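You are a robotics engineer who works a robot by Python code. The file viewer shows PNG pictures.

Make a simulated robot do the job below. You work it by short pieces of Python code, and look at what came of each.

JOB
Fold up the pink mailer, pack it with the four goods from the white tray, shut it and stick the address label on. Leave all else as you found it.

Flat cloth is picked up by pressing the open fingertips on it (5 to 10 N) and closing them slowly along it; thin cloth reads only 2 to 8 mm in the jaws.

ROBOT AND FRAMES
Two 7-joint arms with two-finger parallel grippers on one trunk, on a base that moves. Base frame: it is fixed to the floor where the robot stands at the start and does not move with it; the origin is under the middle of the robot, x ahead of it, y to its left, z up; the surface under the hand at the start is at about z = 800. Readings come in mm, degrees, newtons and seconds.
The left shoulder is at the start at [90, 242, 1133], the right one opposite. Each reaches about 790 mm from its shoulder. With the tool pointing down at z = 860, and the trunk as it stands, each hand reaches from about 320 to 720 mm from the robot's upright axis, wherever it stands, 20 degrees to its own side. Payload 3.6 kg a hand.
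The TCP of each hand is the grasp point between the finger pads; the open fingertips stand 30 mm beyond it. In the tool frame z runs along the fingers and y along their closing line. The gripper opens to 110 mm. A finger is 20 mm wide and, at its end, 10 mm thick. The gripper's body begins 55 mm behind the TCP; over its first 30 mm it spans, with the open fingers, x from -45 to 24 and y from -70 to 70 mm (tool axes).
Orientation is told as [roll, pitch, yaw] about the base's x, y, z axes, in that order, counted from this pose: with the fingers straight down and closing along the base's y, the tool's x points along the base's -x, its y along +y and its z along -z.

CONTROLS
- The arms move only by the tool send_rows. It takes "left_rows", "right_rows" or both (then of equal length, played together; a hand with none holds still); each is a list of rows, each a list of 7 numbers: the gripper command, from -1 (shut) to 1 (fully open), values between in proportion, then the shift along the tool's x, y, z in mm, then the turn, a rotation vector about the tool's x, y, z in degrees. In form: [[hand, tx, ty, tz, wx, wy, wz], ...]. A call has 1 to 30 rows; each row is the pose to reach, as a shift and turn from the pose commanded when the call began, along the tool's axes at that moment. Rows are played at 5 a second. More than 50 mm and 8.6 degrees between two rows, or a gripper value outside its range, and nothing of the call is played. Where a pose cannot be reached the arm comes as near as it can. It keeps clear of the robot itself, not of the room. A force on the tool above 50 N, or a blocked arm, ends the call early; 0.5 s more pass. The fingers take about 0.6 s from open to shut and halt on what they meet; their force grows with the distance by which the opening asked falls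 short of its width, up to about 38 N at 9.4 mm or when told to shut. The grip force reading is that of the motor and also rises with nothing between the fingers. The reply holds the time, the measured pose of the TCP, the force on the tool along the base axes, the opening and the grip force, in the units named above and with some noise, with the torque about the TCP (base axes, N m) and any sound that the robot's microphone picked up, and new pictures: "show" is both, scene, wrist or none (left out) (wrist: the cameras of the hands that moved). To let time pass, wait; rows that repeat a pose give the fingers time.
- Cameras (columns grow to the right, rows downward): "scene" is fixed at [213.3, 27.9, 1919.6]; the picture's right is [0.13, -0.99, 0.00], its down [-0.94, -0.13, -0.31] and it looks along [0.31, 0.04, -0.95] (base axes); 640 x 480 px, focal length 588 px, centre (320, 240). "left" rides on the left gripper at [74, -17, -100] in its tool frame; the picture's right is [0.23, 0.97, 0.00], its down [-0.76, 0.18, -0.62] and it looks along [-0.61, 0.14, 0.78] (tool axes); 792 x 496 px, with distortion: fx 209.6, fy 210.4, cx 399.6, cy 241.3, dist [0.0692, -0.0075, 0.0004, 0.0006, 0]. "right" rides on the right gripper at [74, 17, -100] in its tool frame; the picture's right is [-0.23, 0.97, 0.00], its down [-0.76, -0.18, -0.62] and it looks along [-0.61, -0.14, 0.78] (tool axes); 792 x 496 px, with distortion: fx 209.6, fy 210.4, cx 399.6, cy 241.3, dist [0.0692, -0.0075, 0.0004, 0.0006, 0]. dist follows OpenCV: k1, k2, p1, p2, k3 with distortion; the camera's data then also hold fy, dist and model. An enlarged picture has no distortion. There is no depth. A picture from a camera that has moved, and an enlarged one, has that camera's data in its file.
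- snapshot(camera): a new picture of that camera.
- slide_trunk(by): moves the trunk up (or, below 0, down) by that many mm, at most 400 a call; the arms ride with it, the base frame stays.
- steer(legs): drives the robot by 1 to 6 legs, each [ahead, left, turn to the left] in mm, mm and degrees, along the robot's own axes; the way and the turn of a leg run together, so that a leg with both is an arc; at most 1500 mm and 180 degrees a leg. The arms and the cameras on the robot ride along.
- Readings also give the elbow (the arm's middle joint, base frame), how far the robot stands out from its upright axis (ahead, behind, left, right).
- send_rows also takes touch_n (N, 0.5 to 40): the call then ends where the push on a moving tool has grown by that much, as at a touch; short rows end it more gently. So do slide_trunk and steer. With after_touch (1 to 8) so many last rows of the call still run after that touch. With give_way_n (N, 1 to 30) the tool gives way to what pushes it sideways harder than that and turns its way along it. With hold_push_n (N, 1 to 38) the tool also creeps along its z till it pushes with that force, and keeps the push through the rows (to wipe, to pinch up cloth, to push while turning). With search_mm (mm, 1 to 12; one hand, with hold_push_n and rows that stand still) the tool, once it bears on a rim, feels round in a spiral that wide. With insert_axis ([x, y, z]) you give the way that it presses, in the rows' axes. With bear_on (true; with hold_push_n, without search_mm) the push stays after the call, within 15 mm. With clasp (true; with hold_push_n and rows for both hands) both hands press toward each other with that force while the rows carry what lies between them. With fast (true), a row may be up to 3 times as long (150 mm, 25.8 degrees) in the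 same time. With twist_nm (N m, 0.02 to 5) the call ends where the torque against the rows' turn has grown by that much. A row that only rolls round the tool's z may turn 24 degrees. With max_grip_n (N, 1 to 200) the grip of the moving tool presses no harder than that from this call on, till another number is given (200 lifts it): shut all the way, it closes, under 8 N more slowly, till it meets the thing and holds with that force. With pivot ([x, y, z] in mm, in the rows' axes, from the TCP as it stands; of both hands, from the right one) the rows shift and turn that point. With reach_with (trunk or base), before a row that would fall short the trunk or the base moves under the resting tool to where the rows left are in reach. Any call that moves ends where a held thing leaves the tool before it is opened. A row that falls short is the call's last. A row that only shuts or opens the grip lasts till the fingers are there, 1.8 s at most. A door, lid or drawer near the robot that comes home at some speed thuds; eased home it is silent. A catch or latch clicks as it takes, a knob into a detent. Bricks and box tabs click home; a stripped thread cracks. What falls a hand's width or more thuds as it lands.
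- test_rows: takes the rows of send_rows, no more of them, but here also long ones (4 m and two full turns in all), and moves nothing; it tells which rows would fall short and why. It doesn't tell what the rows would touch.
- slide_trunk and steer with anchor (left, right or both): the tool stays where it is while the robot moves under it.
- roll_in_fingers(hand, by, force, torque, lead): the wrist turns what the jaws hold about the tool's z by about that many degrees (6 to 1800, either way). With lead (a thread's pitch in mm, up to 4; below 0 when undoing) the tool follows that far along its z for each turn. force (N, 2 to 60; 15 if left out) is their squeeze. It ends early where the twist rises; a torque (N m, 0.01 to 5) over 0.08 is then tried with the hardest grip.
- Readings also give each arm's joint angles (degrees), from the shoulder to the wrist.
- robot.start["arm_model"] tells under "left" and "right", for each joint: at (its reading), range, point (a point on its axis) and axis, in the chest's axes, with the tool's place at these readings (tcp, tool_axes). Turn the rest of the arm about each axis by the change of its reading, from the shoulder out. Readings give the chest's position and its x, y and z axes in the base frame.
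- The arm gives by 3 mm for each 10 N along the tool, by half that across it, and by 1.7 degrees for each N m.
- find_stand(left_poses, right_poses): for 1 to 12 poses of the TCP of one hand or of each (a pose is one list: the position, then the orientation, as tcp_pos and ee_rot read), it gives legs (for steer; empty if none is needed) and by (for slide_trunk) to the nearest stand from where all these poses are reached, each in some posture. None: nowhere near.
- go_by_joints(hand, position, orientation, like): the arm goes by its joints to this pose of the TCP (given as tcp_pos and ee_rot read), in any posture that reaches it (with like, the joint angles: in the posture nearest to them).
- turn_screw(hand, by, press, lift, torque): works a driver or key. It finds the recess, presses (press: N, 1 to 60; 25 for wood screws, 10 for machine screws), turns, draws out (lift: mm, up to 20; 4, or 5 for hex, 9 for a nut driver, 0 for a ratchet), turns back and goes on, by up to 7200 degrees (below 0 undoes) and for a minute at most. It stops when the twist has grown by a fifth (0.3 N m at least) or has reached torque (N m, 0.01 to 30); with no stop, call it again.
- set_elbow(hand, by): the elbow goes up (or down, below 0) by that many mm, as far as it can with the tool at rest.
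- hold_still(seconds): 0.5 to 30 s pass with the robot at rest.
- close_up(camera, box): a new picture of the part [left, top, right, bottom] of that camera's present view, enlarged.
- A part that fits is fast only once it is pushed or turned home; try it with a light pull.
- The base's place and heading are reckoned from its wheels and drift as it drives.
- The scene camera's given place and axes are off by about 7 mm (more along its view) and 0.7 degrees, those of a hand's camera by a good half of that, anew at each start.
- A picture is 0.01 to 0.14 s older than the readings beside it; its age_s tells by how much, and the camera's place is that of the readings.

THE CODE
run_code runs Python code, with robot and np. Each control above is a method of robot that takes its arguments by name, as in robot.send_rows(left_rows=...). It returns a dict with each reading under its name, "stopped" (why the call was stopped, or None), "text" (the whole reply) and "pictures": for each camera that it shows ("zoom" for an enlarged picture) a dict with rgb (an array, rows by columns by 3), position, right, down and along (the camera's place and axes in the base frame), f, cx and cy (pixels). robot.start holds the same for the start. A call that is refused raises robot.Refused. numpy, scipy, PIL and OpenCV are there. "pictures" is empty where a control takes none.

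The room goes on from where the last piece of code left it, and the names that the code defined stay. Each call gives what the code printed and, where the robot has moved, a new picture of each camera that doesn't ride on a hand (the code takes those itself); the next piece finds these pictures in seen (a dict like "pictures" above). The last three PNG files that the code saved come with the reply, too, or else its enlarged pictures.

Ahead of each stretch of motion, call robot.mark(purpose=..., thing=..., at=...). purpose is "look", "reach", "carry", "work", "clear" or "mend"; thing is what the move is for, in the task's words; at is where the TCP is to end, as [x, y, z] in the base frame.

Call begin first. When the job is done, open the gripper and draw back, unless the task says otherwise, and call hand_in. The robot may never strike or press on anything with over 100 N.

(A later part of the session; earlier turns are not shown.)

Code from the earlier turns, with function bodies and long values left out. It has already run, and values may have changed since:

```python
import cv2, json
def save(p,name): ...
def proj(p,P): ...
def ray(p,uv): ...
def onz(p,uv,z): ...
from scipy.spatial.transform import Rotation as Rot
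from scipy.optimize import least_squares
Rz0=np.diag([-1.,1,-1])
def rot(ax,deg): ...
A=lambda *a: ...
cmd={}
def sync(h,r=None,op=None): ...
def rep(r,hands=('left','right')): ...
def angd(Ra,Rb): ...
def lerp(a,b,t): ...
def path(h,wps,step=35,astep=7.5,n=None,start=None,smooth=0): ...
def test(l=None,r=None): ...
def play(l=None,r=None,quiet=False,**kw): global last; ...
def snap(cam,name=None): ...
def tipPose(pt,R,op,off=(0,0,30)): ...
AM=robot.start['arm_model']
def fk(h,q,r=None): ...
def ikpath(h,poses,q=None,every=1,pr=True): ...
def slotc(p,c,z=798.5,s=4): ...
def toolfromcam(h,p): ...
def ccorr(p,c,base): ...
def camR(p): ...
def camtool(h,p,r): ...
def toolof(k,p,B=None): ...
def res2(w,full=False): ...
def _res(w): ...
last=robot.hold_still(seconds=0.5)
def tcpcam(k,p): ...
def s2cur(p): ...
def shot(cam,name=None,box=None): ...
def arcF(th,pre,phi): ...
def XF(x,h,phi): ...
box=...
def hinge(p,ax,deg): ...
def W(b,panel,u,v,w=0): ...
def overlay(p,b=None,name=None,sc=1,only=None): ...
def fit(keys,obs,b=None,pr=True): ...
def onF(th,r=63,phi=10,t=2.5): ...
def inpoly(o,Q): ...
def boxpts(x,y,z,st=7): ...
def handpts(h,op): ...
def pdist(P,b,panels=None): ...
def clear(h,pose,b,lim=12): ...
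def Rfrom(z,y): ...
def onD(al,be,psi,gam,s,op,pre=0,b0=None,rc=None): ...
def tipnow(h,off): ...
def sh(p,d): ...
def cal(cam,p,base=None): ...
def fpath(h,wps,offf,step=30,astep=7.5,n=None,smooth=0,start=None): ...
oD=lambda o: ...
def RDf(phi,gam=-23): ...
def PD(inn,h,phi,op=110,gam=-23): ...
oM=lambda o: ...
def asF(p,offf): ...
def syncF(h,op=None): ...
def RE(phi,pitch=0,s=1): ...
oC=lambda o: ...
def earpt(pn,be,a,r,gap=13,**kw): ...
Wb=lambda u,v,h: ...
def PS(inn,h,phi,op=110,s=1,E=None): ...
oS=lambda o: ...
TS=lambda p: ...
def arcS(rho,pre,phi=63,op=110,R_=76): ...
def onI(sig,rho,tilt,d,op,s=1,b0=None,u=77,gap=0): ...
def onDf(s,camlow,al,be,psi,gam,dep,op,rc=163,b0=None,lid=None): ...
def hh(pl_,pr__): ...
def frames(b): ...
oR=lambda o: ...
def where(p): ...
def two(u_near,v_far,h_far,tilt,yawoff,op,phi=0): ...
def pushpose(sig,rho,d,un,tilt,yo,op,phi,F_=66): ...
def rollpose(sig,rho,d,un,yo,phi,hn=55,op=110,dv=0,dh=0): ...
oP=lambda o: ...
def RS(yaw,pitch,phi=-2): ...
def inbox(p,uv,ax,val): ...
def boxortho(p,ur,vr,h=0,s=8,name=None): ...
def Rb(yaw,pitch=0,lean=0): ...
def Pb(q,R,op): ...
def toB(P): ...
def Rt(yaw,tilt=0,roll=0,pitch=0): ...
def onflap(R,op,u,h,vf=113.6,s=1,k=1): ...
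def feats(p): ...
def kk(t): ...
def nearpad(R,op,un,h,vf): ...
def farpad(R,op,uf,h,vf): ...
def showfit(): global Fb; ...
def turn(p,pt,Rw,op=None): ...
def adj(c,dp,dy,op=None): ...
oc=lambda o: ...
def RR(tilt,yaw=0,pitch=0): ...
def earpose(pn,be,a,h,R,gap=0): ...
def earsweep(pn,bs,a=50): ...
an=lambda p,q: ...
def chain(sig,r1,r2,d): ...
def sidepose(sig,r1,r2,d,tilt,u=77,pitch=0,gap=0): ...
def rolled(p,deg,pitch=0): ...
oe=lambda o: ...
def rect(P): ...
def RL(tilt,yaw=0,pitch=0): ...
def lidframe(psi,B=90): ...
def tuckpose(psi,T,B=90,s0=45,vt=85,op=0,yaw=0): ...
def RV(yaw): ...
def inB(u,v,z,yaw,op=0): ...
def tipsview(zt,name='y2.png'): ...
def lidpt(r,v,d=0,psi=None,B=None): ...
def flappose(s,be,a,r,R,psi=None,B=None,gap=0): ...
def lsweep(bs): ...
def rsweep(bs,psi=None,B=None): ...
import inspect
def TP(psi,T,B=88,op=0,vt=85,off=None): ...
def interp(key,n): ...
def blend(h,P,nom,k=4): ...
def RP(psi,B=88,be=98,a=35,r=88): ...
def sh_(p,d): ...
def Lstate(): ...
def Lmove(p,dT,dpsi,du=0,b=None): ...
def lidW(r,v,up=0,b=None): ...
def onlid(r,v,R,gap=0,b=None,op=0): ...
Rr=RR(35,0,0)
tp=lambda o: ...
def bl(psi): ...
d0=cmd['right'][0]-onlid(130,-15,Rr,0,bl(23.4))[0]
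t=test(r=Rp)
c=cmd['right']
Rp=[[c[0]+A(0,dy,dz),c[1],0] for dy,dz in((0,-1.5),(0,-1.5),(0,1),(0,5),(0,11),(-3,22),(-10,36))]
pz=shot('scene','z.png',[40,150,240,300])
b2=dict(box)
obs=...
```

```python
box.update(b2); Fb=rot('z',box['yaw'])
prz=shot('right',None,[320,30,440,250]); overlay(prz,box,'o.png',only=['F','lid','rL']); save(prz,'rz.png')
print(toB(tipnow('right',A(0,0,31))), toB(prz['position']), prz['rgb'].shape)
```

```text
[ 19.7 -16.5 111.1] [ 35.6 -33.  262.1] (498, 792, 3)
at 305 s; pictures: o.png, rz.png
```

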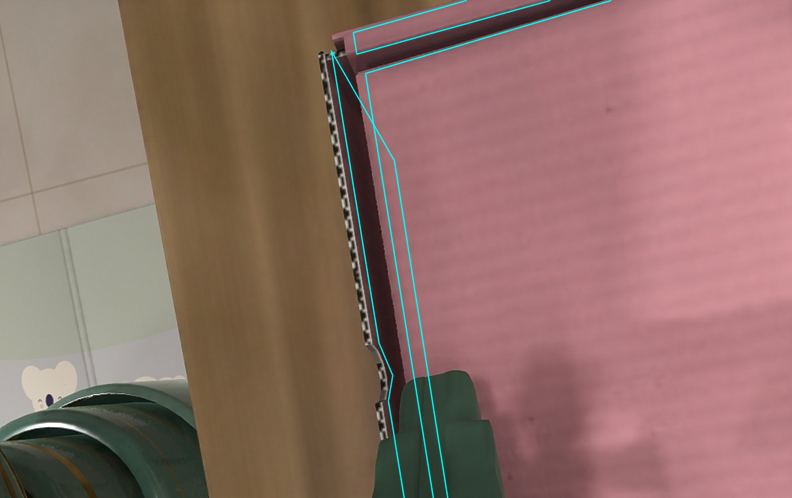

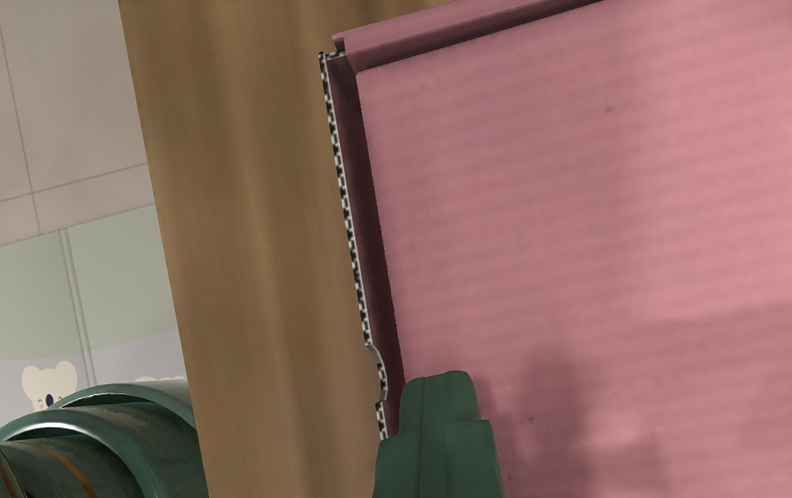

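```python
print(proj(prz,np.array([tipnow('right',A(8.5,0,31)),tipnow('right',A(10,0,29))])))
for uv in((381,420),(366,320),(324,60)): print(toB(onz(prz,uv,800.7+75)))
print(toB(onz(prz,(400,340),800.7+72.5)))
```

```text
[[440.5 370. ]
 [439.2 368.6]]
[-10.4 -17.5  75. ]
[-9.9 20.3 75. ]
[ -9.7 115.3  75. ]
[ 1.3 11.2 72.5]
at 305 s; pictures: none, as the robot has not moved
```

```python
sync('right',op=0); Rr=RR(35,0,0); low=A(-8.5,0,31)
print((Rr@A(-8.5,0,31))[2],(Rr@A(8.5,0,31))[2])
E=lambda u,h: tipPose(Wb(u,-36,h),Rr,0,low)
Rp=path('right',[E(-6,92),E(-9.3,81)],step=14)
robot.mark(purpose='reach',thing='front wall of the pink mailer',at=[float(x) for x in E(-9.3,75)[0]])
r=play(r=Rp,quiet=True)
r=play(r=[E(-9.3,h) for h in(79,77,75.5,74,72.5,71,70)],touch_n=9)
print(toB(tipnow('right',low)))
prz=shot('right','rz.png',[320,60,460,260])
```

```text
-30.26911308175383 -20.518313663543
right joints allow a turn about the tool's z of: [240.0, -150.0] | stops so far: 2, the hardest at 65 N
right joints allow a turn about the tool's z of: [240.0, -150.0] | stops so far: 2, the hardest at 65 N | stopped in row 7 (right hand): the force on the tool changed by as much as was asked; the commanded pose now lies on the row's line, as far along as the tool got
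t 308.2 stopped: stopped in row 7 (right hand): the force on the tool changed by as much as was asked; the commanded pose now lies on the row's line, as far along as the tool got
  left [436.6 571.8 917.3] [  89.2   78.  -178.8] F [ 0.8  0.6 -1.2] T [-0.02, 0.0, 0.01] op 5.7 gf 0.2 J [  21    8   28  101  165 -150 -172] el [165 631 842]
  right [423.6 332.9 906.9] [  0.3  35.2 -89.7] F [-0.2  0.6  0.3] T [-0.03, 0.01, 0.02] op 0.0 gf 29.5 J [  82   34  -83  122 -123   70  -25] el [ 350  -60 1052]
[ -8.  -35.9  76. ]
at 308 s; pictures: scene, rz.png
```

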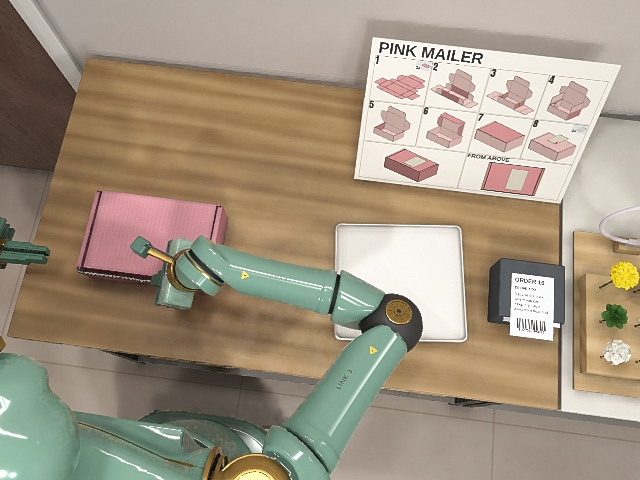

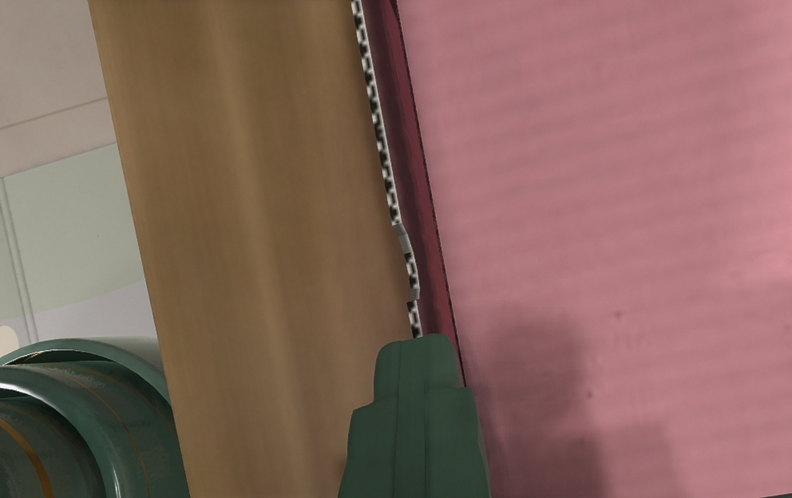

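```python
c=cmd['right']
Rp=[[c[0]+Fb@A(du,0,dz),c[1],0] for du,dz in((0,-2),(0,-4),(1.5,-4.2),(3.5,-4.2),(5.5,-4.2),(7.5,-4.2),(9,-4.2),(9,-4.2),(9,-4.2))]
robot.mark(purpose='work',thing='front wall of the pink mailer',at=[float(x) for x in Rp[-1][0]])
r=play(r=Rp)
print(toB(tipnow('right',low)))
prz=shot('right','rz.png',[320,20,460,260]); pz=shot('scene','z.png',[40,150,240,300])
```

```text
right joints allow a turn about the tool's z of: [240.0, -150.0] | stops so far: 2, the hardest at 65 N
t 310.1 stopped: None
  left [436.  570.4 916.9] [  88.8   77.9 -179.1] F [ 0.1 -0.5 -0.7] T [-0.01, 0.04, 0.04] op 5.7 gf 0.1 J [  21    8   28  101  165 -150 -172] el [165 631 842]
  right [430.5 332.9 906.6] [  0.2  35.  -89.5] F [-4.8  0.4 10.2] T [0.1, 0.11, 0.05] op 0.0 gf 29.6 J [  82   34  -83  120 -122   70  -26] el [ 351  -61 1052]
   left_mean force [-0.32, -0.29, -0.08]
   right_mean force [-3.74, 0.19, 10.83]
[ -1.2 -36.1  75.6]
at 310 s; pictures: scene, rz.png, z.png
```

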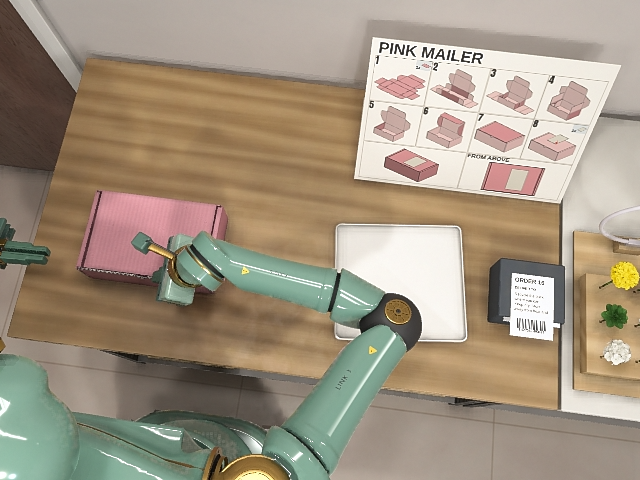

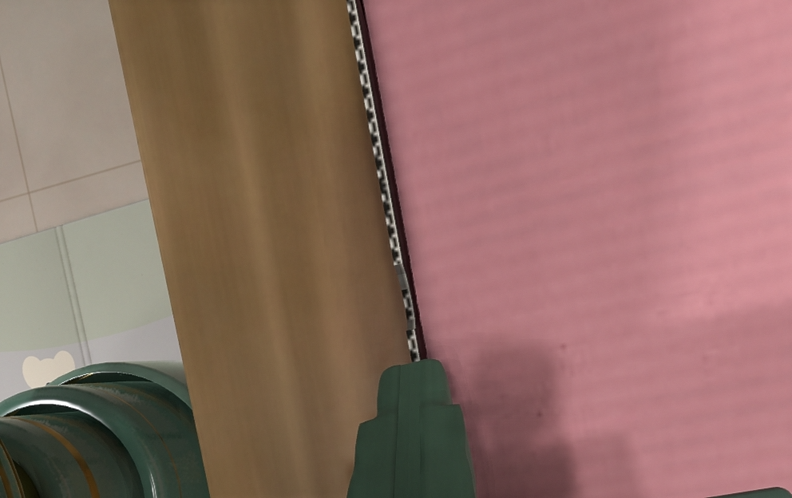

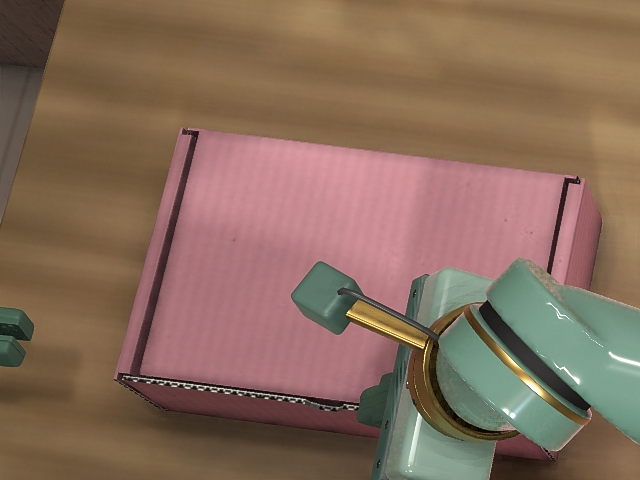

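```python
pa=shot('scene','z1.png',[472,155,555,202]); pb=shot('scene','z2.png',[378,143,446,188]); pdis=shot('scene','z3.png',[485,255,575,345])
```

```text
at 310 s; pictures: z1.png, z2.png, z3.png
```

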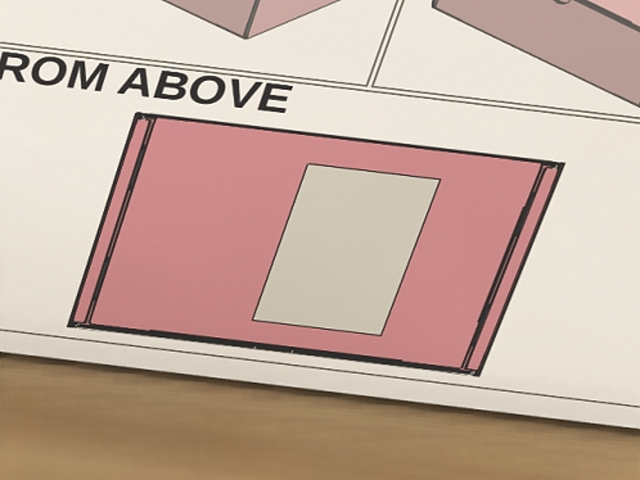

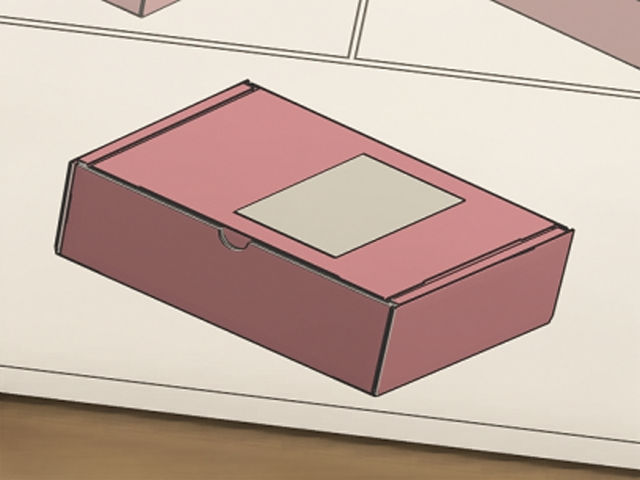

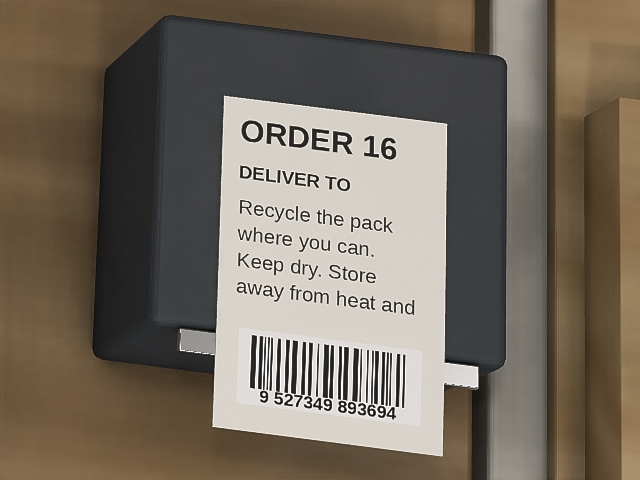

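```python
dst=np.float32([(155.6,122.35),(155.6,-122.35),(-1.35,-122.35),(-1.35,122.35)])
for src,lab in(([(137,114),(563,164),(479,374.5),(69,325.5)],[(307.5,164),(440.5,179.5),(382,335.5),(252,320.5)]),([(244,82),(574,231),(397,307),(70,162)],[(364,153.5),(465,200.5),(337,257),(234.5,212)])):
    H=cv2.getPerspectiveTransform(np.float32(src),dst); q=cv2.perspectiveTransform(np.float32([lab]),H)[0]; print(q.round(1),q.mean(0))
LC=[(224,96),(447.5,123.5),(442.5,457),(213,426.5)]
for z in(866,876,886):
    P=np.array([onz(pdis,uv,z) for uv in LC]); print(z,P.round(1).tolist(),[round(float(np.linalg.norm(P[i]-P[(i+1)%4])),1) for i in range(4)])
# dispenser: vertical edge at its near left corner and far left corner
for top,bot in(((153,322),(95,358)),((163,17),(105,68))):
    B_=onz(pdis,bot,798); d=ray(pdis,top); o=np.array(pdis['position']); t_=((B_-o)[:2]@d[:2])/(d[:2]@d[:2]); print(B_,o+t_*d)
print([onz(pdis,uv,876) for uv in((179,329),(178,351),(479,366),(478,388),(160,322),(503,368),(168,16),(505,57))])
```

```text
[[134.9  18.3]
 [135.  -58.4]
 [ 18.8 -58.7]
 [ 18.5  18.3]] [ 76.8 -20.1]
[[138.6  20.1]
 [137.1 -56.3]
 [ 22.7 -56.8]
 [ 22.1  19.5]] [ 80.1 -18.4]
866 [[531.5, -292.8, 866.0], [532.1, -369.7, 866.0], [416.5, -369.8, 866.0], [416.4, -293.3, 866.0]] [76.9, 115.6, 76.5, 115.2]
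876 [[528.6, -289.8, 876.0], [529.2, -366.0, 876.0], [414.6, -366.0, 876.0], [414.5, -290.3, 876.0]] [76.2, 114.5, 75.8, 114.1]
886 [[525.6, -286.7, 886.0], [526.2, -362.2, 886.0], [412.7, -362.3, 886.0], [412.6, -287.2, 886.0]] [75.5, 113.4, 75.0, 113.0]
[ 448.2 -271.   798. ] [ 448.3 -270.9  869.4]
[ 556.6 -269.4  798. ] [ 556.3 -269.8  868.9]
[array([ 445.7, -277.8,  876. ]), array([ 438.2, -277.7,  876. ]), array([ 446.7, -377.7,  876. ]), array([ 439.3, -377.4,  876. ]), array([ 447.2, -271.3,  876. ]), array([ 447.1, -385.6,  876. ]), array([ 554.6, -269.5,  876. ]), array([ 555.5, -385.3,  876. ])]
at 310 s; pictures: none, as the robot has not moved
```

```python
def RH(tilt,yaw=0): return rot('z',yaw+1e-9)@rot('y',-90+tilt)@rot('z',-90)@Rz0
def rpy(R): return [float(x) for x in Rot.from_matrix(R@Rz0.T).as_euler('xyz',degrees=True)]
print(rpy(cmd['right'][1]), RH(5).round(2))
syncF('right',op=0)
T31=A(0,0,31)
for yaw in(-20,0,15,30):
    pk=tipPose(A(433,-328,873),RH(5,yaw),10,T31); pl_=tipPose(Wb(37,-20,89),RH(10,yaw),0,T31)
    f=robot.find_stand(right_poses=[[float(x) for x in p[0]]+rpy(p[1]) for p in(pk,pl_)])
    print(yaw,f['text'])
    for p in(pk,pl_):
        f=robot.find_stand(right_poses=[[float(x) for x in p[0]]+rpy(p[1])]); print('    ',f['text'])
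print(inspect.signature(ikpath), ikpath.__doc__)
```

```text
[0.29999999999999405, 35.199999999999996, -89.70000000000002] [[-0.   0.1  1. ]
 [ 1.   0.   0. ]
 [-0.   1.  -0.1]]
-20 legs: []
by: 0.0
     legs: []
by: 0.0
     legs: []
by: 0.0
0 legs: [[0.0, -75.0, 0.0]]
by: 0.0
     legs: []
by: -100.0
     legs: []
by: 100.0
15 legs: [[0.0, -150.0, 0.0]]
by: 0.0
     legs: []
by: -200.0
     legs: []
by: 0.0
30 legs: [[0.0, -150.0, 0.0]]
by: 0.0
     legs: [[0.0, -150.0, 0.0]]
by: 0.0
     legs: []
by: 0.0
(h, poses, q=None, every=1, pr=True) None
at 310 s; pictures: scene
```

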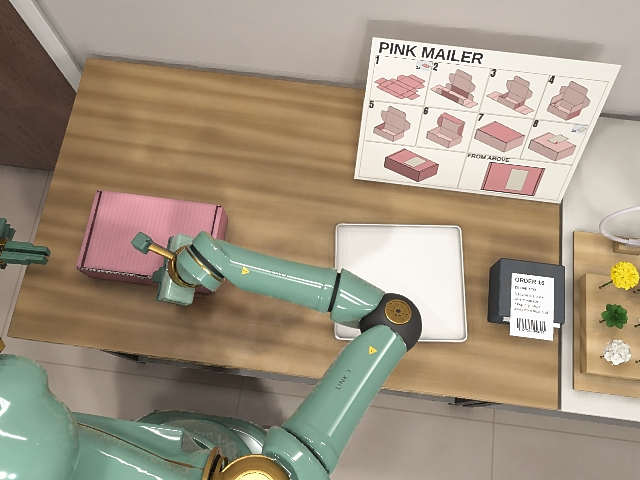

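```python
c=cmd['right']
for yaw in(-30,-20,-12):
    Rk=RH(5,yaw); pk=tipPose(A(433,-328,873),Rk,10,T31); pre=[pk[0]-Rk[:,2]*55,Rk,20]
    up=[c[0]+A(-2,-5,35),c[1],0]
    mid=[A(400,20,960),lerp(c,pk,.6)[1],20]
    pl_=tipPose(Wb(37,-20,89),RH(10,yaw),0,T31)
    seq=[up,mid,[pre[0]+A(0,60,40),Rk,20],pre,pk,[pk[0]+A(-10,0,50),Rk,0],[A(410,0,940),Rk,0],[pl_[0]+A(0,0,40),pl_[1],0],pl_,[pl_[0]-pl_[1][:,2]*35,pl_[1],8]]
    print(yaw); t=test(r=seq)
```

```text
-30
right hand would fall short: row 2, 3, 4, 5, 6, 7, 8, 9, 10 (row 2: joint 4 at its end (1 is at the shoulder); short by 156.0 mm and 31.0 degrees; no clear posture reaches the last pose from here; it does with the base -71.0 mm ahead and 71.0 to the left; it does with the tool turned by [-4.0, -10.0, 11.0] degrees about the base axes; with reach_with the robot looks for a place from which the rows are in reach)
-20
right hand would fall short: row 2, 3, 4, 5, 6, 7, 8, 9, 10 (row 2: joint 4 at its end (1 is at the shoulder); short by 155.0 mm and 29.0 degrees; the last pose is in reach with the trunk moved by 50.0 mm; with reach_with the robot looks for a place from which the rows are in reach)
-12
right hand would fall short: row 2, 3, 4, 5, 6, 7, 8, 9, 10 (row 2: joint 4 at its end (1 is at the shoulder); short by 153.0 mm and 28.0 degrees; the last pose is in reach with the trunk moved by 50.0 mm; with reach_with the robot looks for a place from which the rows are in reach)
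at 310 s; pictures: scene
```

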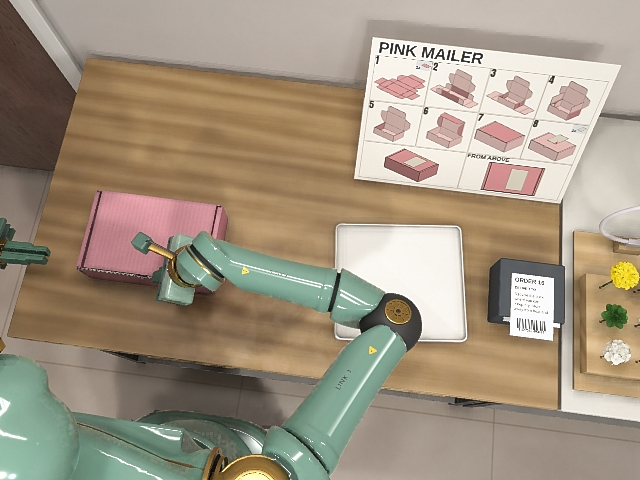

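```python
for h in('left','right'):
    print(AM[h]['range']); 
    print(np.round(fk(h,np.array(last[h+'_joint angles']))[2]))
print(last['text'][-500:])
```

```text
[[-66.0, 170.0], [-23.0, 147.0], [-147.0, 147.0], [2.0, 144.0], [-164.0, 164.0], [-164.0, 164.0], [-172.0, 172.0]]
[[  88.  507. 1139.]
 [  88.  575. 1139.]
 [ 104.  588. 1047.]
 [ 165.  632.  840.]
 [ 250.  677.  849.]
 [ 410.  761.  926.]
 [ 412.  706.  926.]]
[[-66.0, 170.0], [-23.0, 147.0], [-147.0, 147.0], [2.0, 144.0], [-164.0, 164.0], [-164.0, 164.0], [-172.0, 172.0]]
[[  88.  159. 1139.]
 [  89.   91. 1139.]
 [ 162.   39. 1114.]
 [ 350.  -60. 1055.]
 [ 387.   29. 1054.]
 [ 407.  223. 1069.]
 [ 408.  255. 1024.]]
ight_opening: 0.0
right_grasp_force: 29.6
right_joint angles: [82.3, 34.2, -83.0, 119.8, -121.6, 69.8, -26.5]
right_elbow: [350.7, -61.2, 1051.5]
right joints allow a turn about the tool's z of: [240.0, -150.0]
trunk travel left (down, up): [-255.0, 508.0]
robot x, y, heading: [2.2, 332.6, 0.4]
stands out: [493.0, 270.0, 481.0, 456.0]
chest position: [93.4, 333.0, 1142.7]
chest axes: [[0.9775, 0.0008, -0.211], [-0.0008, 1.0, -0.0001], [0.211, 0.0002, 0.9775]]
stops so far: 2, the hardest at 65 N
at 310 s; pictures: none, as the robot has not moved
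```

```python
import copy
real_last=last
def simpath(dx,dy,dz,yaw,pr=False,xm=440):
    global last
    r2=dict(real_last); r2['chest position']=list(np.array(real_last['chest position'])+A(dx,dy,dz)); last=r2
    try:
        c=[cmd['right'][0]+A(dx,dy,dz+40),cmd['right'][1],0]
        Rk=RH(5,yaw); pk=tipPose(A(433,-328,873),Rk,10,T31); pre=[pk[0]-Rk[:,2]*55,Rk,20]; pl_=tipPose(Wb(37,-20,89),RH(10,yaw),0,T31)
        seq=[[A(xm,-60+dy/2,950),lerp(c,pk,.65)[1],20],[pre[0]+A(0,50,30),Rk,20],pre,pk,[pk[0]+A(0,0,45),Rk,0],[A(xm,90+dy,925),Rk,0],[pl_[0]+A(0,0,35),pl_[1],0],pl_,[pl_[0]-pl_[1][:,2]*35,pl_[1],8]]
        P=path('right',seq,step=40,astep=8,start=c); Q=np.array(ikpath('right',P,np.array(real_last['right_joint angles']),pr=False))
        err=max(np.linalg.norm(fk('right',q)[0]-p[0]) for q,p in zip(Q,P)); rg=np.array(AM['right']['range'])
        mar=np.minimum(Q-rg[:,0],rg[:,1]-Q).min(0); J=np.array([fk('right',q)[2] for q in Q])
        print((dx,dy,dz,yaw),'err %.0f'%err,'margins',mar.round().astype(int),'step',abs(np.diff(Q,axis=0)).max().round(),'min z el/wr',J[:,3,2].min().round(),J[:,5,2].min().round(),'end el',J[-2,3].round(),'wr',J[-2,5].round(),Q[-2].round().astype(int))
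    finally: last=real_last
for a in((0,0,0,-15),(0,-150,0,0),(0,-150,80,0),(-100,-100,0,0),(-120,-150,0,0),(-150,-100,0,0),(-80,-150,0,0),(-80,-150,50,0),(-100,-150,0,10)): simpath(*a)
```

```text
(0, 0, 0, -15) err 0 margins [ -10  -56  -87    1 -132   88  111] step 15.0 min z el/wr 832.0 894.0 end el [ 54. 225. 857.] wr [258. 416. 932.] [ 180  201 -230  103 -290   74  -50]
(0, -150, 0, 0) err 0 margins [  71    2    5   -1 -128   16  110] step 25.0 min z el/wr 943.0 894.0 end el [302.  76. 953.] wr [251. 360. 932.] [  61  -20 -100   81 -255  132  -45]
(0, -150, 80, 0) err 0 margins [  84    3   33    4 -127   47  119] step 24.0 min z el/wr 955.0 894.0 end el [239.  74. 978.] wr [251. 360. 932.] [  43  -20  -93   67 -262  109  -31]
(-100, -100, 0, 0) err 0 margins [  82   13   36   15 -116   41  101] step 29.0 min z el/wr 973.0 895.0 end el [243.  74. 975.] wr [251. 360. 933.] [  69  -10  -97   80 -238  113  -31]
(-120, -150, 0, 0) err 0 margins [  82    2   50   17 -106   53  115] step 28.0 min z el/wr 965.0 895.0 end el [196.  78. 973.] wr [251. 360. 933.] [  65  -21  -90   62 -237  100  -27]
(-150, -100, 0, 0) err 0 margins [  82   12   57   21 -114   58   98] step 30.0 min z el/wr 960.0 894.0 end el [185.  80. 967.] wr [251. 360. 932.] [  66  -11  -88   70 -235   97  -28]
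(-80, -150, 0, 0) err 0 margins [  82    4   36   11 -112   41  116] step 27.0 min z el/wr 962.0 894.0 end el [235.  73. 967.] wr [251. 360. 933.] [  64  -19  -94   70 -241  111  -32]
(-80, -150, 50, 0) err 0 margins [  83    2   48   13 -115   55  115] step 26.0 min z el/wr 964.0 895.0 end el [200.  79. 982.] wr [251. 360. 933.] [  54  -21  -89   61 -249  100  -26]
(-100, -150, 0, 10) err 0 margins [  83   11   40   16 -131   58   93] step 42.0 min z el/wr 971.0 893.0 end el [238.  36. 975.] wr [254. 322. 932.] [  68  -12  -96   76 -232   97  -25]
at 310 s; pictures: none, as the robot has not moved
```

```python
def ikb(h,pose,q0,w=0.02,mar=4):
    rg=np.array(AM[h]['range']); lo,hi=rg[:,0]+mar,rg[:,1]-mar; q0=np.clip(np.array(q0,float),lo+.01,hi-.01); mid=rg.mean(1); hw=(hi-lo)/2
    def f(q):
        p,R,_=fk(h,q)
        return np.r_[p-pose[0],3*np.degrees(Rot.from_matrix(R@pose[1].T).as_rotvec()),w*(q-q0),0.6*((q-mid)/hw)**6]
    s=least_squares(f,q0,bounds=(lo,hi),max_nfev=40); return s.x,np.linalg.norm(s.fun[:6])
rng=np.random.default_rng(0)
def family(dx,dy,dz,yaw,roll,xm=440):
    global last
    r2=dict(real_last); r2['chest position']=list(np.array(real_last['chest position'])+A(dx,dy,dz)); last=r2; rg=np.array(AM['right']['range'])
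    try:
        Z=rot('z',roll+1e-9); Rk=RH(5,yaw)@Z; pk=tipPose(A(433,-328,873),Rk,10,T31); pl_=tipPose(Wb(37,-20,89),RH(10,yaw)@Z,0,T31)
        P=path('right',[[pk[0]+A(0,0,45),Rk,0],[A(xm,90+dy,925),Rk,0],[pl_[0]+A(0,0,35),pl_[1],0],pl_,[pl_[0]-pl_[1][:,2]*35,pl_[1],8]],step=60,astep=8,start=pk)
        seen_=[]
        for q0 in([30,50,-30,100,-60,-60,0],[30,50,-30,100,60,60,0],[30,50,-30,100,-60,60,0],[30,50,-30,100,60,-60,0],[30,50,-30,100,-60,-60,140],[30,50,-30,100,60,60,-140],[30,50,-30,100,-60,60,140],[30,50,-30,100,60,-60,-140]):
            q,e=ikb('right',pk,q0)
            if e>2 or any(abs(q-s)[4:].max()<50 for s in seen_): continue
            seen_.append(q); Q=[q];E=[e]
            for p in P: q,e=ikb('right',p,q,w=.05); Q.append(q);E.append(e)
            Q=np.array(Q); J=np.array([fk('right',q)[2] for q in Q])
            if max(E)<3: print((dx,dy,dz,yaw,roll),'pick',Q[0].round().astype(int),'place',Q[-2].round().astype(int),'mar',np.minimum(Q-rg[:,0],rg[:,1]-Q).min(0).round().astype(int),'step',abs(np.diff(Q,axis=0)).max().round(),'el',J[0,3].round(),J[-2,3].round(),'wr',J[0,5].round(),J[-2,5].round())
    finally: last=real_last
for a in((0,0,0,-15),(0,-150,50,0),(-120,-120,0,0)):
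    for roll in(0,180): family(*a,roll)
```

```text
(0, -150, 50, 0, 0) pick [  2  89 -58 103 -63 -74 -85] place [  41  -19  -86   76  -16 -110 -152] mar [ 68   4  58  11 101  51   4] step 15.0 el [  99. -370. 1155.] [232.  70. 942.] wr [ 213. -328.  892.] [251. 359. 951.]
(0, -150, 50, 0, 0) pick [  1  89 -57 103  76  74  53] place [ 40 -19 -85  77  93 109 -42] mar [ 67   4  58  11  62  51 119] step 18.0 el [  99. -370. 1155.] [231.  70. 941.] wr [ 213. -328.  892.] [251. 359. 951.]
(0, -150, 50, 0, 180) pick [  1  89 -56 103 -63 -74  95] place [  40  -19  -85   77  -18 -109   27] mar [ 67   4  59  11 101  52  77] step 17.0 el [  99. -370. 1155.] [229.  70. 940.] wr [ 213. -328.  892.] [251. 359. 951.]
(0, -150, 50, 0, 180) pick [ -37   51   16  103 -120  -26   96] place [  38  -19  -83   77  -20 -107   26] mar [25  4 59 11 44 53 76] step 42.0 el [ -34. -307. 1042.] [223.  70. 937.] wr [ 213. -328.  892.] [251. 358. 951.]
(-120, -120, 0, 0, 0) pick [ 18  83 -49  92 -74 -42 -91] place [  56  -15  -77   73   -8  -98 -160] mar [84  8 67 22 90 62  4] step 19.0 el [  -5. -336. 1083.] [181.  80. 935.] wr [ 213. -328.  892.] [251. 360. 951.]
(-120, -120, 0, 0, 0) pick [ 14  83 -44  92  84  41  67] place [ 50 -17 -70  74 107  92 -42] mar [ 80   6  74  22  35  68 105] step 20.0 el [  -7. -336. 1081.] [158.  88. 918.] wr [ 213. -328.  892.] [251. 360. 951.]
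(-120, -120, 0, 0, 180) pick [ 12  82 -41  92 -75 -41  88] place [ 48 -17 -68  73 -21 -90  11] mar [78  6 76 22 89 70 84] step 20.0 el [  -8. -335. 1079.] [151.  91. 914.] wr [ 213. -328.  892.] [251. 360. 951.]
(-120, -120, 0, 0, 180) pick [ -9  54  10  92  14   8 -53] place [ 44 -19 -63  74 -27 -86   6] mar [ 53   4  80  22 119  75 119] step 19.0 el [ -65. -284.  960.] [137.  98. 906.] wr [ 213. -328.  892.] [251. 360. 951.]
(-120, -120, 0, 0, 180) pick [ -6  45  17  92 -59  12   9] place [ 44 -19 -63  73 -27 -86   6] mar [ 53   4  80  22 105  75 154] step 16.0 el [ -66. -256.  925.] [137.  98. 906.] wr [ 213. -328.  892.] [251. 360. 951.]
at 310 s; pictures: none, as the robot has not moved
```

```python
for a in((-150,0,0,0),(-150,-50,0,0),(-120,-50,0,0)):
    for roll in(0,180): family(*a,roll)
```

```text
(-150, 0, 0, 0, 0) pick [  38   74  -58   55 -119  -42  -43] place [  56    6  -74   94   -4  -95 -163] mar [99 29 70 28 45 65  6] step 26.0 el [   3. -201. 1046.] [166.  84. 924.] wr [ 213. -328.  892.] [251. 360. 951.]
(-150, 0, 0, 0, 0) pick [ 41  74 -63  55  42  43 114] place [ 57   7 -75  94 120  95 -40] mar [104  30  70  28  34  64  58] step 24.0 el [   6. -202. 1050.] [168.  83. 926.] wr [ 213. -328.  892.] [251. 360. 951.]
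(-150, 0, 0, 0, 0) pick [ 25  39  34  55 118 -53  20] place [ 23 -19 -33  94 -42 -54 147] mar [ 77   4 110  28  46 109  21] step 20.0 el [  18. -116.  917.] [ 22. 208. 860.] wr [ 213. -328.  892.] [251. 360. 951.]
(-150, 0, 0, 0, 0) pick [ 16  57   0  55 -25  35 153] place [ 28 -13 -40  94 -37 -63 156] mar [ 66  10 105  28 124 101  10] step 14.0 el [ -17. -171.  974.] [ 46. 178. 857.] wr [ 213. -328.  892.] [251. 360. 951.]
(-150, 0, 0, 0, 180) pick [  41   74  -64   55 -116  -43  136] place [ 53   6 -71  94  -7 -92  13] mar [105  29  74  28  48  68  36] step 25.0 el [   6. -202. 1050.] [157.  89. 914.] wr [ 213. -328.  892.] [251. 360. 951.]
(-150, 0, 0, 0, 180) pick [ 25  70 -35  55  24  37 -56] place [ 23 -19 -33  94 -42 -54 -33] mar [ 66   4 110  28 119 108 102] step 23.0 el [  -8. -196. 1026.] [ 22. 208. 860.] wr [ 213. -328.  892.] [251. 360. 951.]
(-150, 0, 0, 0, 180) pick [ 17  50  12  55 -51  39 -16] place [ 37  -4 -51  94 -26 -75 -10] mar [ 66  19  93  28 113  87 156] step 15.0 el [ -11. -153.  950.] [ 89. 135. 868.] wr [ 213. -328.  892.] [251. 360. 951.]
(-150, -50, 0, 0, 0) pick [  28   77  -50   71 -104  -36  -64] place [  57   -3  -75   84   -6  -94 -163] mar [93 20 70 28 60 65  4] step 25.0 el [ -16. -257. 1055.] [166.  84. 928.] wr [ 213. -328.  892.] [251. 360. 951.]
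(-150, -50, 0, 0, 0) pick [ 30  77 -53  71  59  36  97] place [ 55  -3 -72  84 116  93 -41] mar [96 20 72 28 33 67 75] step 25.0 el [ -14. -258. 1058.] [159.  87. 921.] wr [ 213. -328.  892.] [251. 360. 951.]
(-150, -50, 0, 0, 0) pick [ 16  34  31  71 112 -43  26] place [ 30 -19 -42  84 -43 -64 162] mar [ 76   4 101  28  52  99   8] step 20.0 el [ -14. -148.  893.] [ 55. 161. 874.] wr [ 213. -328.  892.] [251. 360. 951.]
(-150, -50, 0, 0, 0) pick [  7  55   5  71 -23  22 156] place [ 31 -19 -43  84 -42 -64 163] mar [ 65   4 101  28 119  98   7] step 12.0 el [ -45. -216.  961.] [ 57. 159. 874.] wr [ 213. -328.  892.] [251. 360. 951.]
(-150, -50, 0, 0, 180) pick [  33   78  -57   71 -101  -37  115] place [ 53  -4 -70  84 -11 -91  12] mar [99 19 75 28 63 69 57] step 24.0 el [ -12. -258. 1061.] [153.  90. 915.] wr [ 213. -328.  892.] [251. 360. 951.]
(-150, -50, 0, 0, 180) pick [  9  67 -15  71  29  25 -62] place [ 30 -19 -42  84 -43 -64 -18] mar [ 65   4 101  28 119  98 108] step 16.0 el [ -38. -243. 1010.] [ 55. 161. 874.] wr [ 213. -328.  892.] [251. 360. 951.]
(-150, -50, 0, 0, 180) pick [  9  47  16  71 -56  28  -4] place [ 40 -11 -54  84 -29 -77  -5] mar [ 65  12  90  28 108  84 156] step 16.0 el [ -40. -192.  930.] [100. 123. 883.] wr [ 213. -328.  892.] [251. 360. 951.]
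(-120, -50, 0, 0, 0) pick [ 20  82 -48  77 -95 -41 -67] place [  53   -2  -75   90   -7  -99 -163] mar [86 21 70 22 69 61  4] step 20.0 el [  -2. -264. 1076.] [182.  81. 913.] wr [ 213. -328.  892.] [251. 360. 951.]
(-120, -50, 0, 0, 0) pick [ 20  82 -49  77  64  41  91] place [ 48  -4 -69  90 110  94 -46] mar [86 19 75 22 35 66 81] step 21.0 el [  -1. -264. 1076.] [162.  90. 897.] wr [ 213. -328.  892.] [251. 360. 951.]
(-120, -50, 0, 0, 0) pick [ 10  33  35  77 113 -45  28] place [ 25 -19 -44  90 -45 -65 160] mar [71  4 99 22 51 97  9] step 21.0 el [ -10. -144.  887.] [ 58. 162. 864.] wr [ 213. -328.  892.] [251. 360. 951.]
(-120, -50, 0, 0, 0) pick [ -3  54  13  77 -24  22 157] place [ 25 -19 -44  90 -44 -66 161] mar [ 55   4  99  22 117  97   8] step 12.0 el [ -45. -216.  960.] [ 61. 160. 864.] wr [ 213. -328.  892.] [251. 360. 951.]
(-120, -50, 0, 0, 180) pick [ 21  82 -50  77 -94 -42 113] place [ 47  -4 -68  90 -15 -93   9] mar [87 19 77 22 70 68 59] step 20.0 el [  -1. -264. 1077.] [157.  92. 894.] wr [ 213. -328.  892.] [251. 360. 951.]
(-120, -50, 0, 0, 180) pick [ -5  66  -1  77  26  24 -61] place [ 25 -19 -44  90 -45 -65 -20] mar [ 51   4  99  22 117  97 110] step 16.0 el [ -39. -244. 1008.] [ 58. 162. 864.] wr [ 213. -328.  892.] [251. 360. 951.]
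(-120, -50, 0, 0, 180) pick [  2  45  22  77 -58  29  -3] place [ 35 -11 -55  90 -31 -79  -7] mar [ 56  12  89  22 106  83 154] step 17.0 el [ -39. -188.  926.] [105. 124. 869.] wr [ 213. -328.  892.] [251. 360. 951.]
at 310 s; pictures: none, as the robot has not moved
```

```python
c=cmd['right']
Rp=[[c[0]+A(dx,dy,dz),c[1],0] for dx,dy,dz in((-.5,0,4),(-.5,0,12),(0,-4,30),(4,-16,52))]
robot.mark(purpose='clear',thing='front wall of the pink mailer',at=[float(x) for x in Rp[-1][0]])
r=play(r=Rp,quiet=True)
if not r['stopped']:
    robot.mark(purpose='reach',thing='address label',at=[float(x) for x in Rp[-1][0]+A(-150,-30,0)])
    last=robot.steer(legs=[[-150,-30,0]]); rep(last); print(last['text'][-330:])
    sync('left',op=6.5); sync('right',op=0)
pz=shot('scene','z.png',[40,150,240,300])
```

```text
right joints allow a turn about the tool's z of: [240.0, -140.0] | stops so far: 2, the hardest at 65 N
t 313.4 stopped: None
  left [285.4 540.7 916.2] [  89.1   77.9 -178.9] F [-0.9  0.6  0. ] T [-0.02, 0.0, -0.04] op 5.7 gf 0.1 J [  23    8   27   95  164 -152 -173] el [ 29 600 843]
  right [285.2 288.1 952.9] [ -0.2  34.7 -89.9] F [-0.2 -0.9  0.3] T [-0.01, 0.02, -0.01] op 0.0 gf 29.8 J [  86   35  -80  116 -114   74  -33] el [ 202  -96 1074]
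6]
right_elbow: [202.2, -96.0, 1073.9]
trunk travel left (down, up): [-255.0, 508.0]
robot x, y, heading: [-150.8, 306.0, 0.3]
stands out: [493.0, 321.0, 481.0, 464.0]
chest position: [-79.0, 301.5, 1147.4]
chest axes: [[0.9813, 0.0027, -0.1923], [-0.0027, 1.0, 0.0], [0.1923, 0.0005, 0.9813]]
stops so far: 2, the hardest at 65 N
at 313 s; pictures: scene, z.png
```

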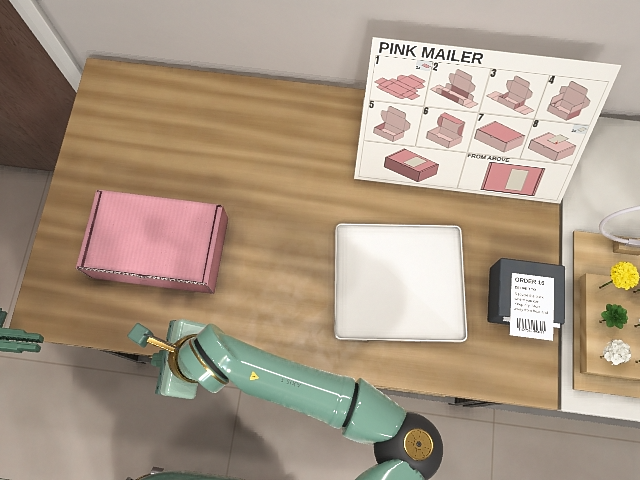

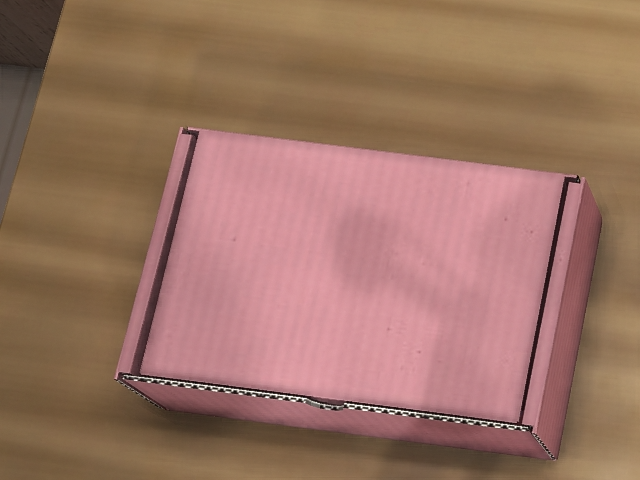

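```python
ps=snap('scene'); print('L tip predicted',proj(ps,np.array([tipnow('left',T31)])))
Z180=rot('z',180); Rk=RH(5,0)@Z180
pre=tipPose(A(365,-328,884),Rk,16,T31)
q0=np.array(last['right_joint angles']); q1,e=ikb('right',pre,[5,48,14,85,-53,30,-10],w=.05); print(q1.round(),e)
S=np.linspace(0,1,11)
for s in S:
    p,R,J=fk('right',q0+(q1-q0)*s); print(p.round(),R[:,2].round(2),J[3].round(),clear('right',[p,R,16],box,25))
# left ready pose
def aim(z,roll):
    z=np.array(z,float)/np.linalg.norm(z); ax=np.cross([0,0,-1],z); return rot(ax/np.linalg.norm(ax),np.degrees(np.arccos(-z[2])))@rot('z',roll+1e-9)@Rz0
qL=np.array(last['left_joint angles'])
for roll in range(-180,180,45):
    Rl=aim((.4,-.4,-.82),roll); a=tipPose(Wb(125,-20,74),Rl,0,T31); q,e=ikb('left',a,qL,w=.03); print(roll,q.round(),round(e,1),round(angd(cmd['left'][1],Rl)),Rl[:,0].round(2))
```

```text
L tip predicted [[ 44.4 345.9]]
[ -3.  48.  24.  76. -51.  30.  -8.] 0.007760881484155749
[264. 288. 960.] [ 0.   0.6 -0.8] [ 182.  -97. 1086.] 
[286. 291. 977.] [-0.   0.7 -0.7] [ 167. -104. 1052.] 
[315. 278. 990.] [ 0.   0.8 -0.5] [ 148. -112. 1021.] 
[350. 247. 996.] [ 0.1  0.9 -0.4] [ 124. -120.  993.] 
[384. 199. 994.] [ 0.3  0.9 -0.2] [  97. -129.  970.] 
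[413. 134. 983.] [ 0.4  0.9 -0.1] [  66. -138.  952.] 
[431.  55. 963.] [ 0.6  0.8 -0.1] [  33. -147.  939.] 
[434. -35. 939.] [ 0.8  0.6 -0. ] [  -1. -156.  932.] 
[ 419. -132.  915.] [ 0.9  0.5 -0. ] [ -35. -165.  930.] 
[ 385. -231.  896.] [ 1.   0.2 -0.1] [ -69. -173.  935.] 
[ 334. -328.  887.] [ 1.   0.  -0.1] [-101. -182.  944.] 
-180 [  68.   -2.  -19.   51.   58.  -91. -136.] 0.1 84 [0.9 0.1 0.4]
-135 [ 67.  -4. -14.  51.  55. -92. -93.] 0.1 115 [ 0.7  0.7 -0. ]
-90 [ 66.  -7.  -9.  51.  50. -94. -50.] 0.1 152 [ 0.1  0.9 -0.4]
-45 [ 109.   13. -130.   67.  -90.   26. -168.] 31.9 170 [-0.6  0.6 -0.6]
0 [  82.    8.  -80.   92.   98. -160. -168.] 251.5 133 [-0.9 -0.1 -0.4]
45 [  70.    2.  -42.   80.   98. -160. -168.] 188.9 99 [-0.7 -0.7  0. ]
90 [ 114.   10. -143.   72.   73.  -10. -168.] 46.4 73 [-0.1 -0.9  0.4]
135 [  82.   15.  -71.   55.   89.  -67. -168.] 9.1 66 [ 0.6 -0.6  0.6]
at 313 s; pictures: none, as the robot has not moved
```

```python
print(fk('left',qL)[0],last['left_tcp_pos'],fk('right',q0)[0],last['right_tcp_pos'])
def jpath(h,qa,qb,end,n,op0,op1,bulge=A(0,0,0)):
    "poses along a joint-space line, corrected to begin at the commanded pose and to end at end"
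    pa,Ra,_=fk(h,qa); pb,Rb_,_=fk(h,qb); da=cmd[h][0]-pa; db=end[0]-pb
    ra=Rot.from_matrix(cmd[h][1]@Ra.T).as_rotvec(); rb=Rot.from_matrix(end[1]@Rb_.T).as_rotvec(); out=[]
    for s in np.linspace(0,1,61)[1:]:
        p,R,_=fk(h,qa+(qb-qa)*s); out.append([p+da*(1-s)+db*s+bulge*np.sin(np.pi*s),Rot.from_rotvec(ra*(1-s)+rb*s).as_matrix()@R,op0+(op1-op0)*s])
    return path(h,out,step=42,astep=7.8,n=n)
Rp=jpath('right',q0,q1,pre,None,0,16,A(-45,0,8)); print(len(Rp))
for p in Rp[::2]+[Rp[-1]]: print(p[0].round(),(p[0]+p[1]@T31).round(),clear('right',p,box,25))
pk=tipPose(A(433,-328,873),Rk,10,T31); Rq=RH(10,0)@Z180; pl_=tipPose(Wb(37,-20,89),Rq,0,T31)
t=test(r=Rp)
t=test(r=Rp[1::2]+[Rp[-1],pk,[pk[0]+A(0,0,45),Rk,0],[A(440,0,935),Rk,0],[pl_[0]+A(0,0,35),Rq,0],pl_,[pl_[0]-Rq[:,2]*40,Rq,8]])
Rl=aim((.4,-.4,-.82),-160); Lready=tipPose(Wb(110,120,190),Rl,0,T31); qa,e=ikb('left',Lready,[68,-2,-19,51,58,-91,-120],w=.05); print(qa.round(),e)
Lp=jpath('left',qL,qa,Lready,len(Rp),6.5,0)
for p in Lp[::3]+[Lp[-1]]: print(p[0].round(),(p[0]+p[1]@T31).round(),clear('left',p,box,30))
print(min(hh(a,b) for a,b in zip(Lp,Rp)))
t=test(Lp,Rp)
t=test(l=Lp+[tipPose(Wb(125,-20,74),Rl,0,T31),tipPose(Wb(25,-20,74),Rl,0,T31)])
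```

```text
[265.7 540.4 924.2] [285.4, 540.7, 916.2] [264.2 287.9 959.9] [285.2, 288.1, 952.9]
23
[287. 291. 962.] [286. 311. 939.] 
[296. 288. 979.] [295. 312. 960.] 
[312. 271. 992.] [313. 297. 977.] 
[333. 239. 999.] [337. 267. 987.] 
[356. 193. 997.] [365. 221. 989.] 
[378. 133. 987.] [392. 160. 982.] 
[395.  60. 969.] [414.  85. 967.] 
[403. -18. 948.] [426.   2. 947.] 
[401. -97. 927.] [427. -81. 926.] 
[ 388. -176.  909.] [ 417. -165.  907.] 
[ 366. -253.  895.] [ 396. -248.  892.] 
[ 334. -328.  887.] [ 365. -328.  884.] 
[ 334. -328.  887.] [ 365. -328.  884.] 
every row is in reach
every row is in reach
[  73.   12.  -11.   64.   81. -119. -106.] 0.06134009756340842
[298. 534. 918.] [299. 503. 917.] 
[335. 516. 924.] [335. 485. 919.] 
[370. 500. 931.] [371. 470. 923.] 
[403. 488. 940.] [405. 460. 928.] 
[435. 482. 951.] [439. 456. 935.] 
[465. 483. 965.] [471. 460. 945.] 
[494. 491. 984.] [503. 473. 960.] 
[ 520.  506. 1007.] [532. 492. 982.] 
[ 528.  513. 1016.] [541. 500. 991.] 
177
every row is in reach
every row is in reach
at 313 s; pictures: scene
```

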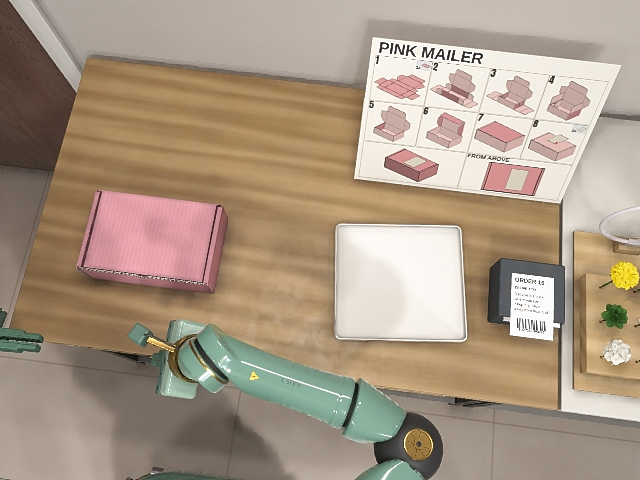

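```python
Lp=jpath('left',qL,qa,Lready,len(Rp),6.5,0,A(0,15,25))
t=test(Lp,Rp)
if 'every row' in t['text']:
    robot.mark(purpose='reach',thing='address label',at=[float(x) for x in pre[0]])
    r=play(Lp,Rp)
    pdis=shot('scene','z.png',[470,275,590,395]); pr_=snap('right','r.png'); prz=shot('right','rz.png',[300,90,500,240])
```

```text
every row is in reach
left joints allow a turn about the tool's z of: [70.0, -300.0] | right joints allow a turn about the tool's z of: [260.0, -170.0] | stops so far: 2, the hardest at 65 N
t 319.4 stopped: None
  left [ 527.2  514.3 1017.6] [  32.    13.8 -156.1] F [-0.5  0.6  0.8] T [0.02, 0.0, 0.01] op 0.0 gf 29.4 J [  70   12   -8   74   84 -128  -99] el [ 215  604 1004]
  right [ 334.9 -326.9  884.6] [-85.1   0.   90.1] F [ 0.2  0.4 -0.3] T [0.01, 0.02, 0.03] op 14.9 gf 0.1 J [-11  52  24  79 -33  28 -19] el [-105 -192  956]
at 319 s; pictures: scene, z.png, r.png, rz.png
```

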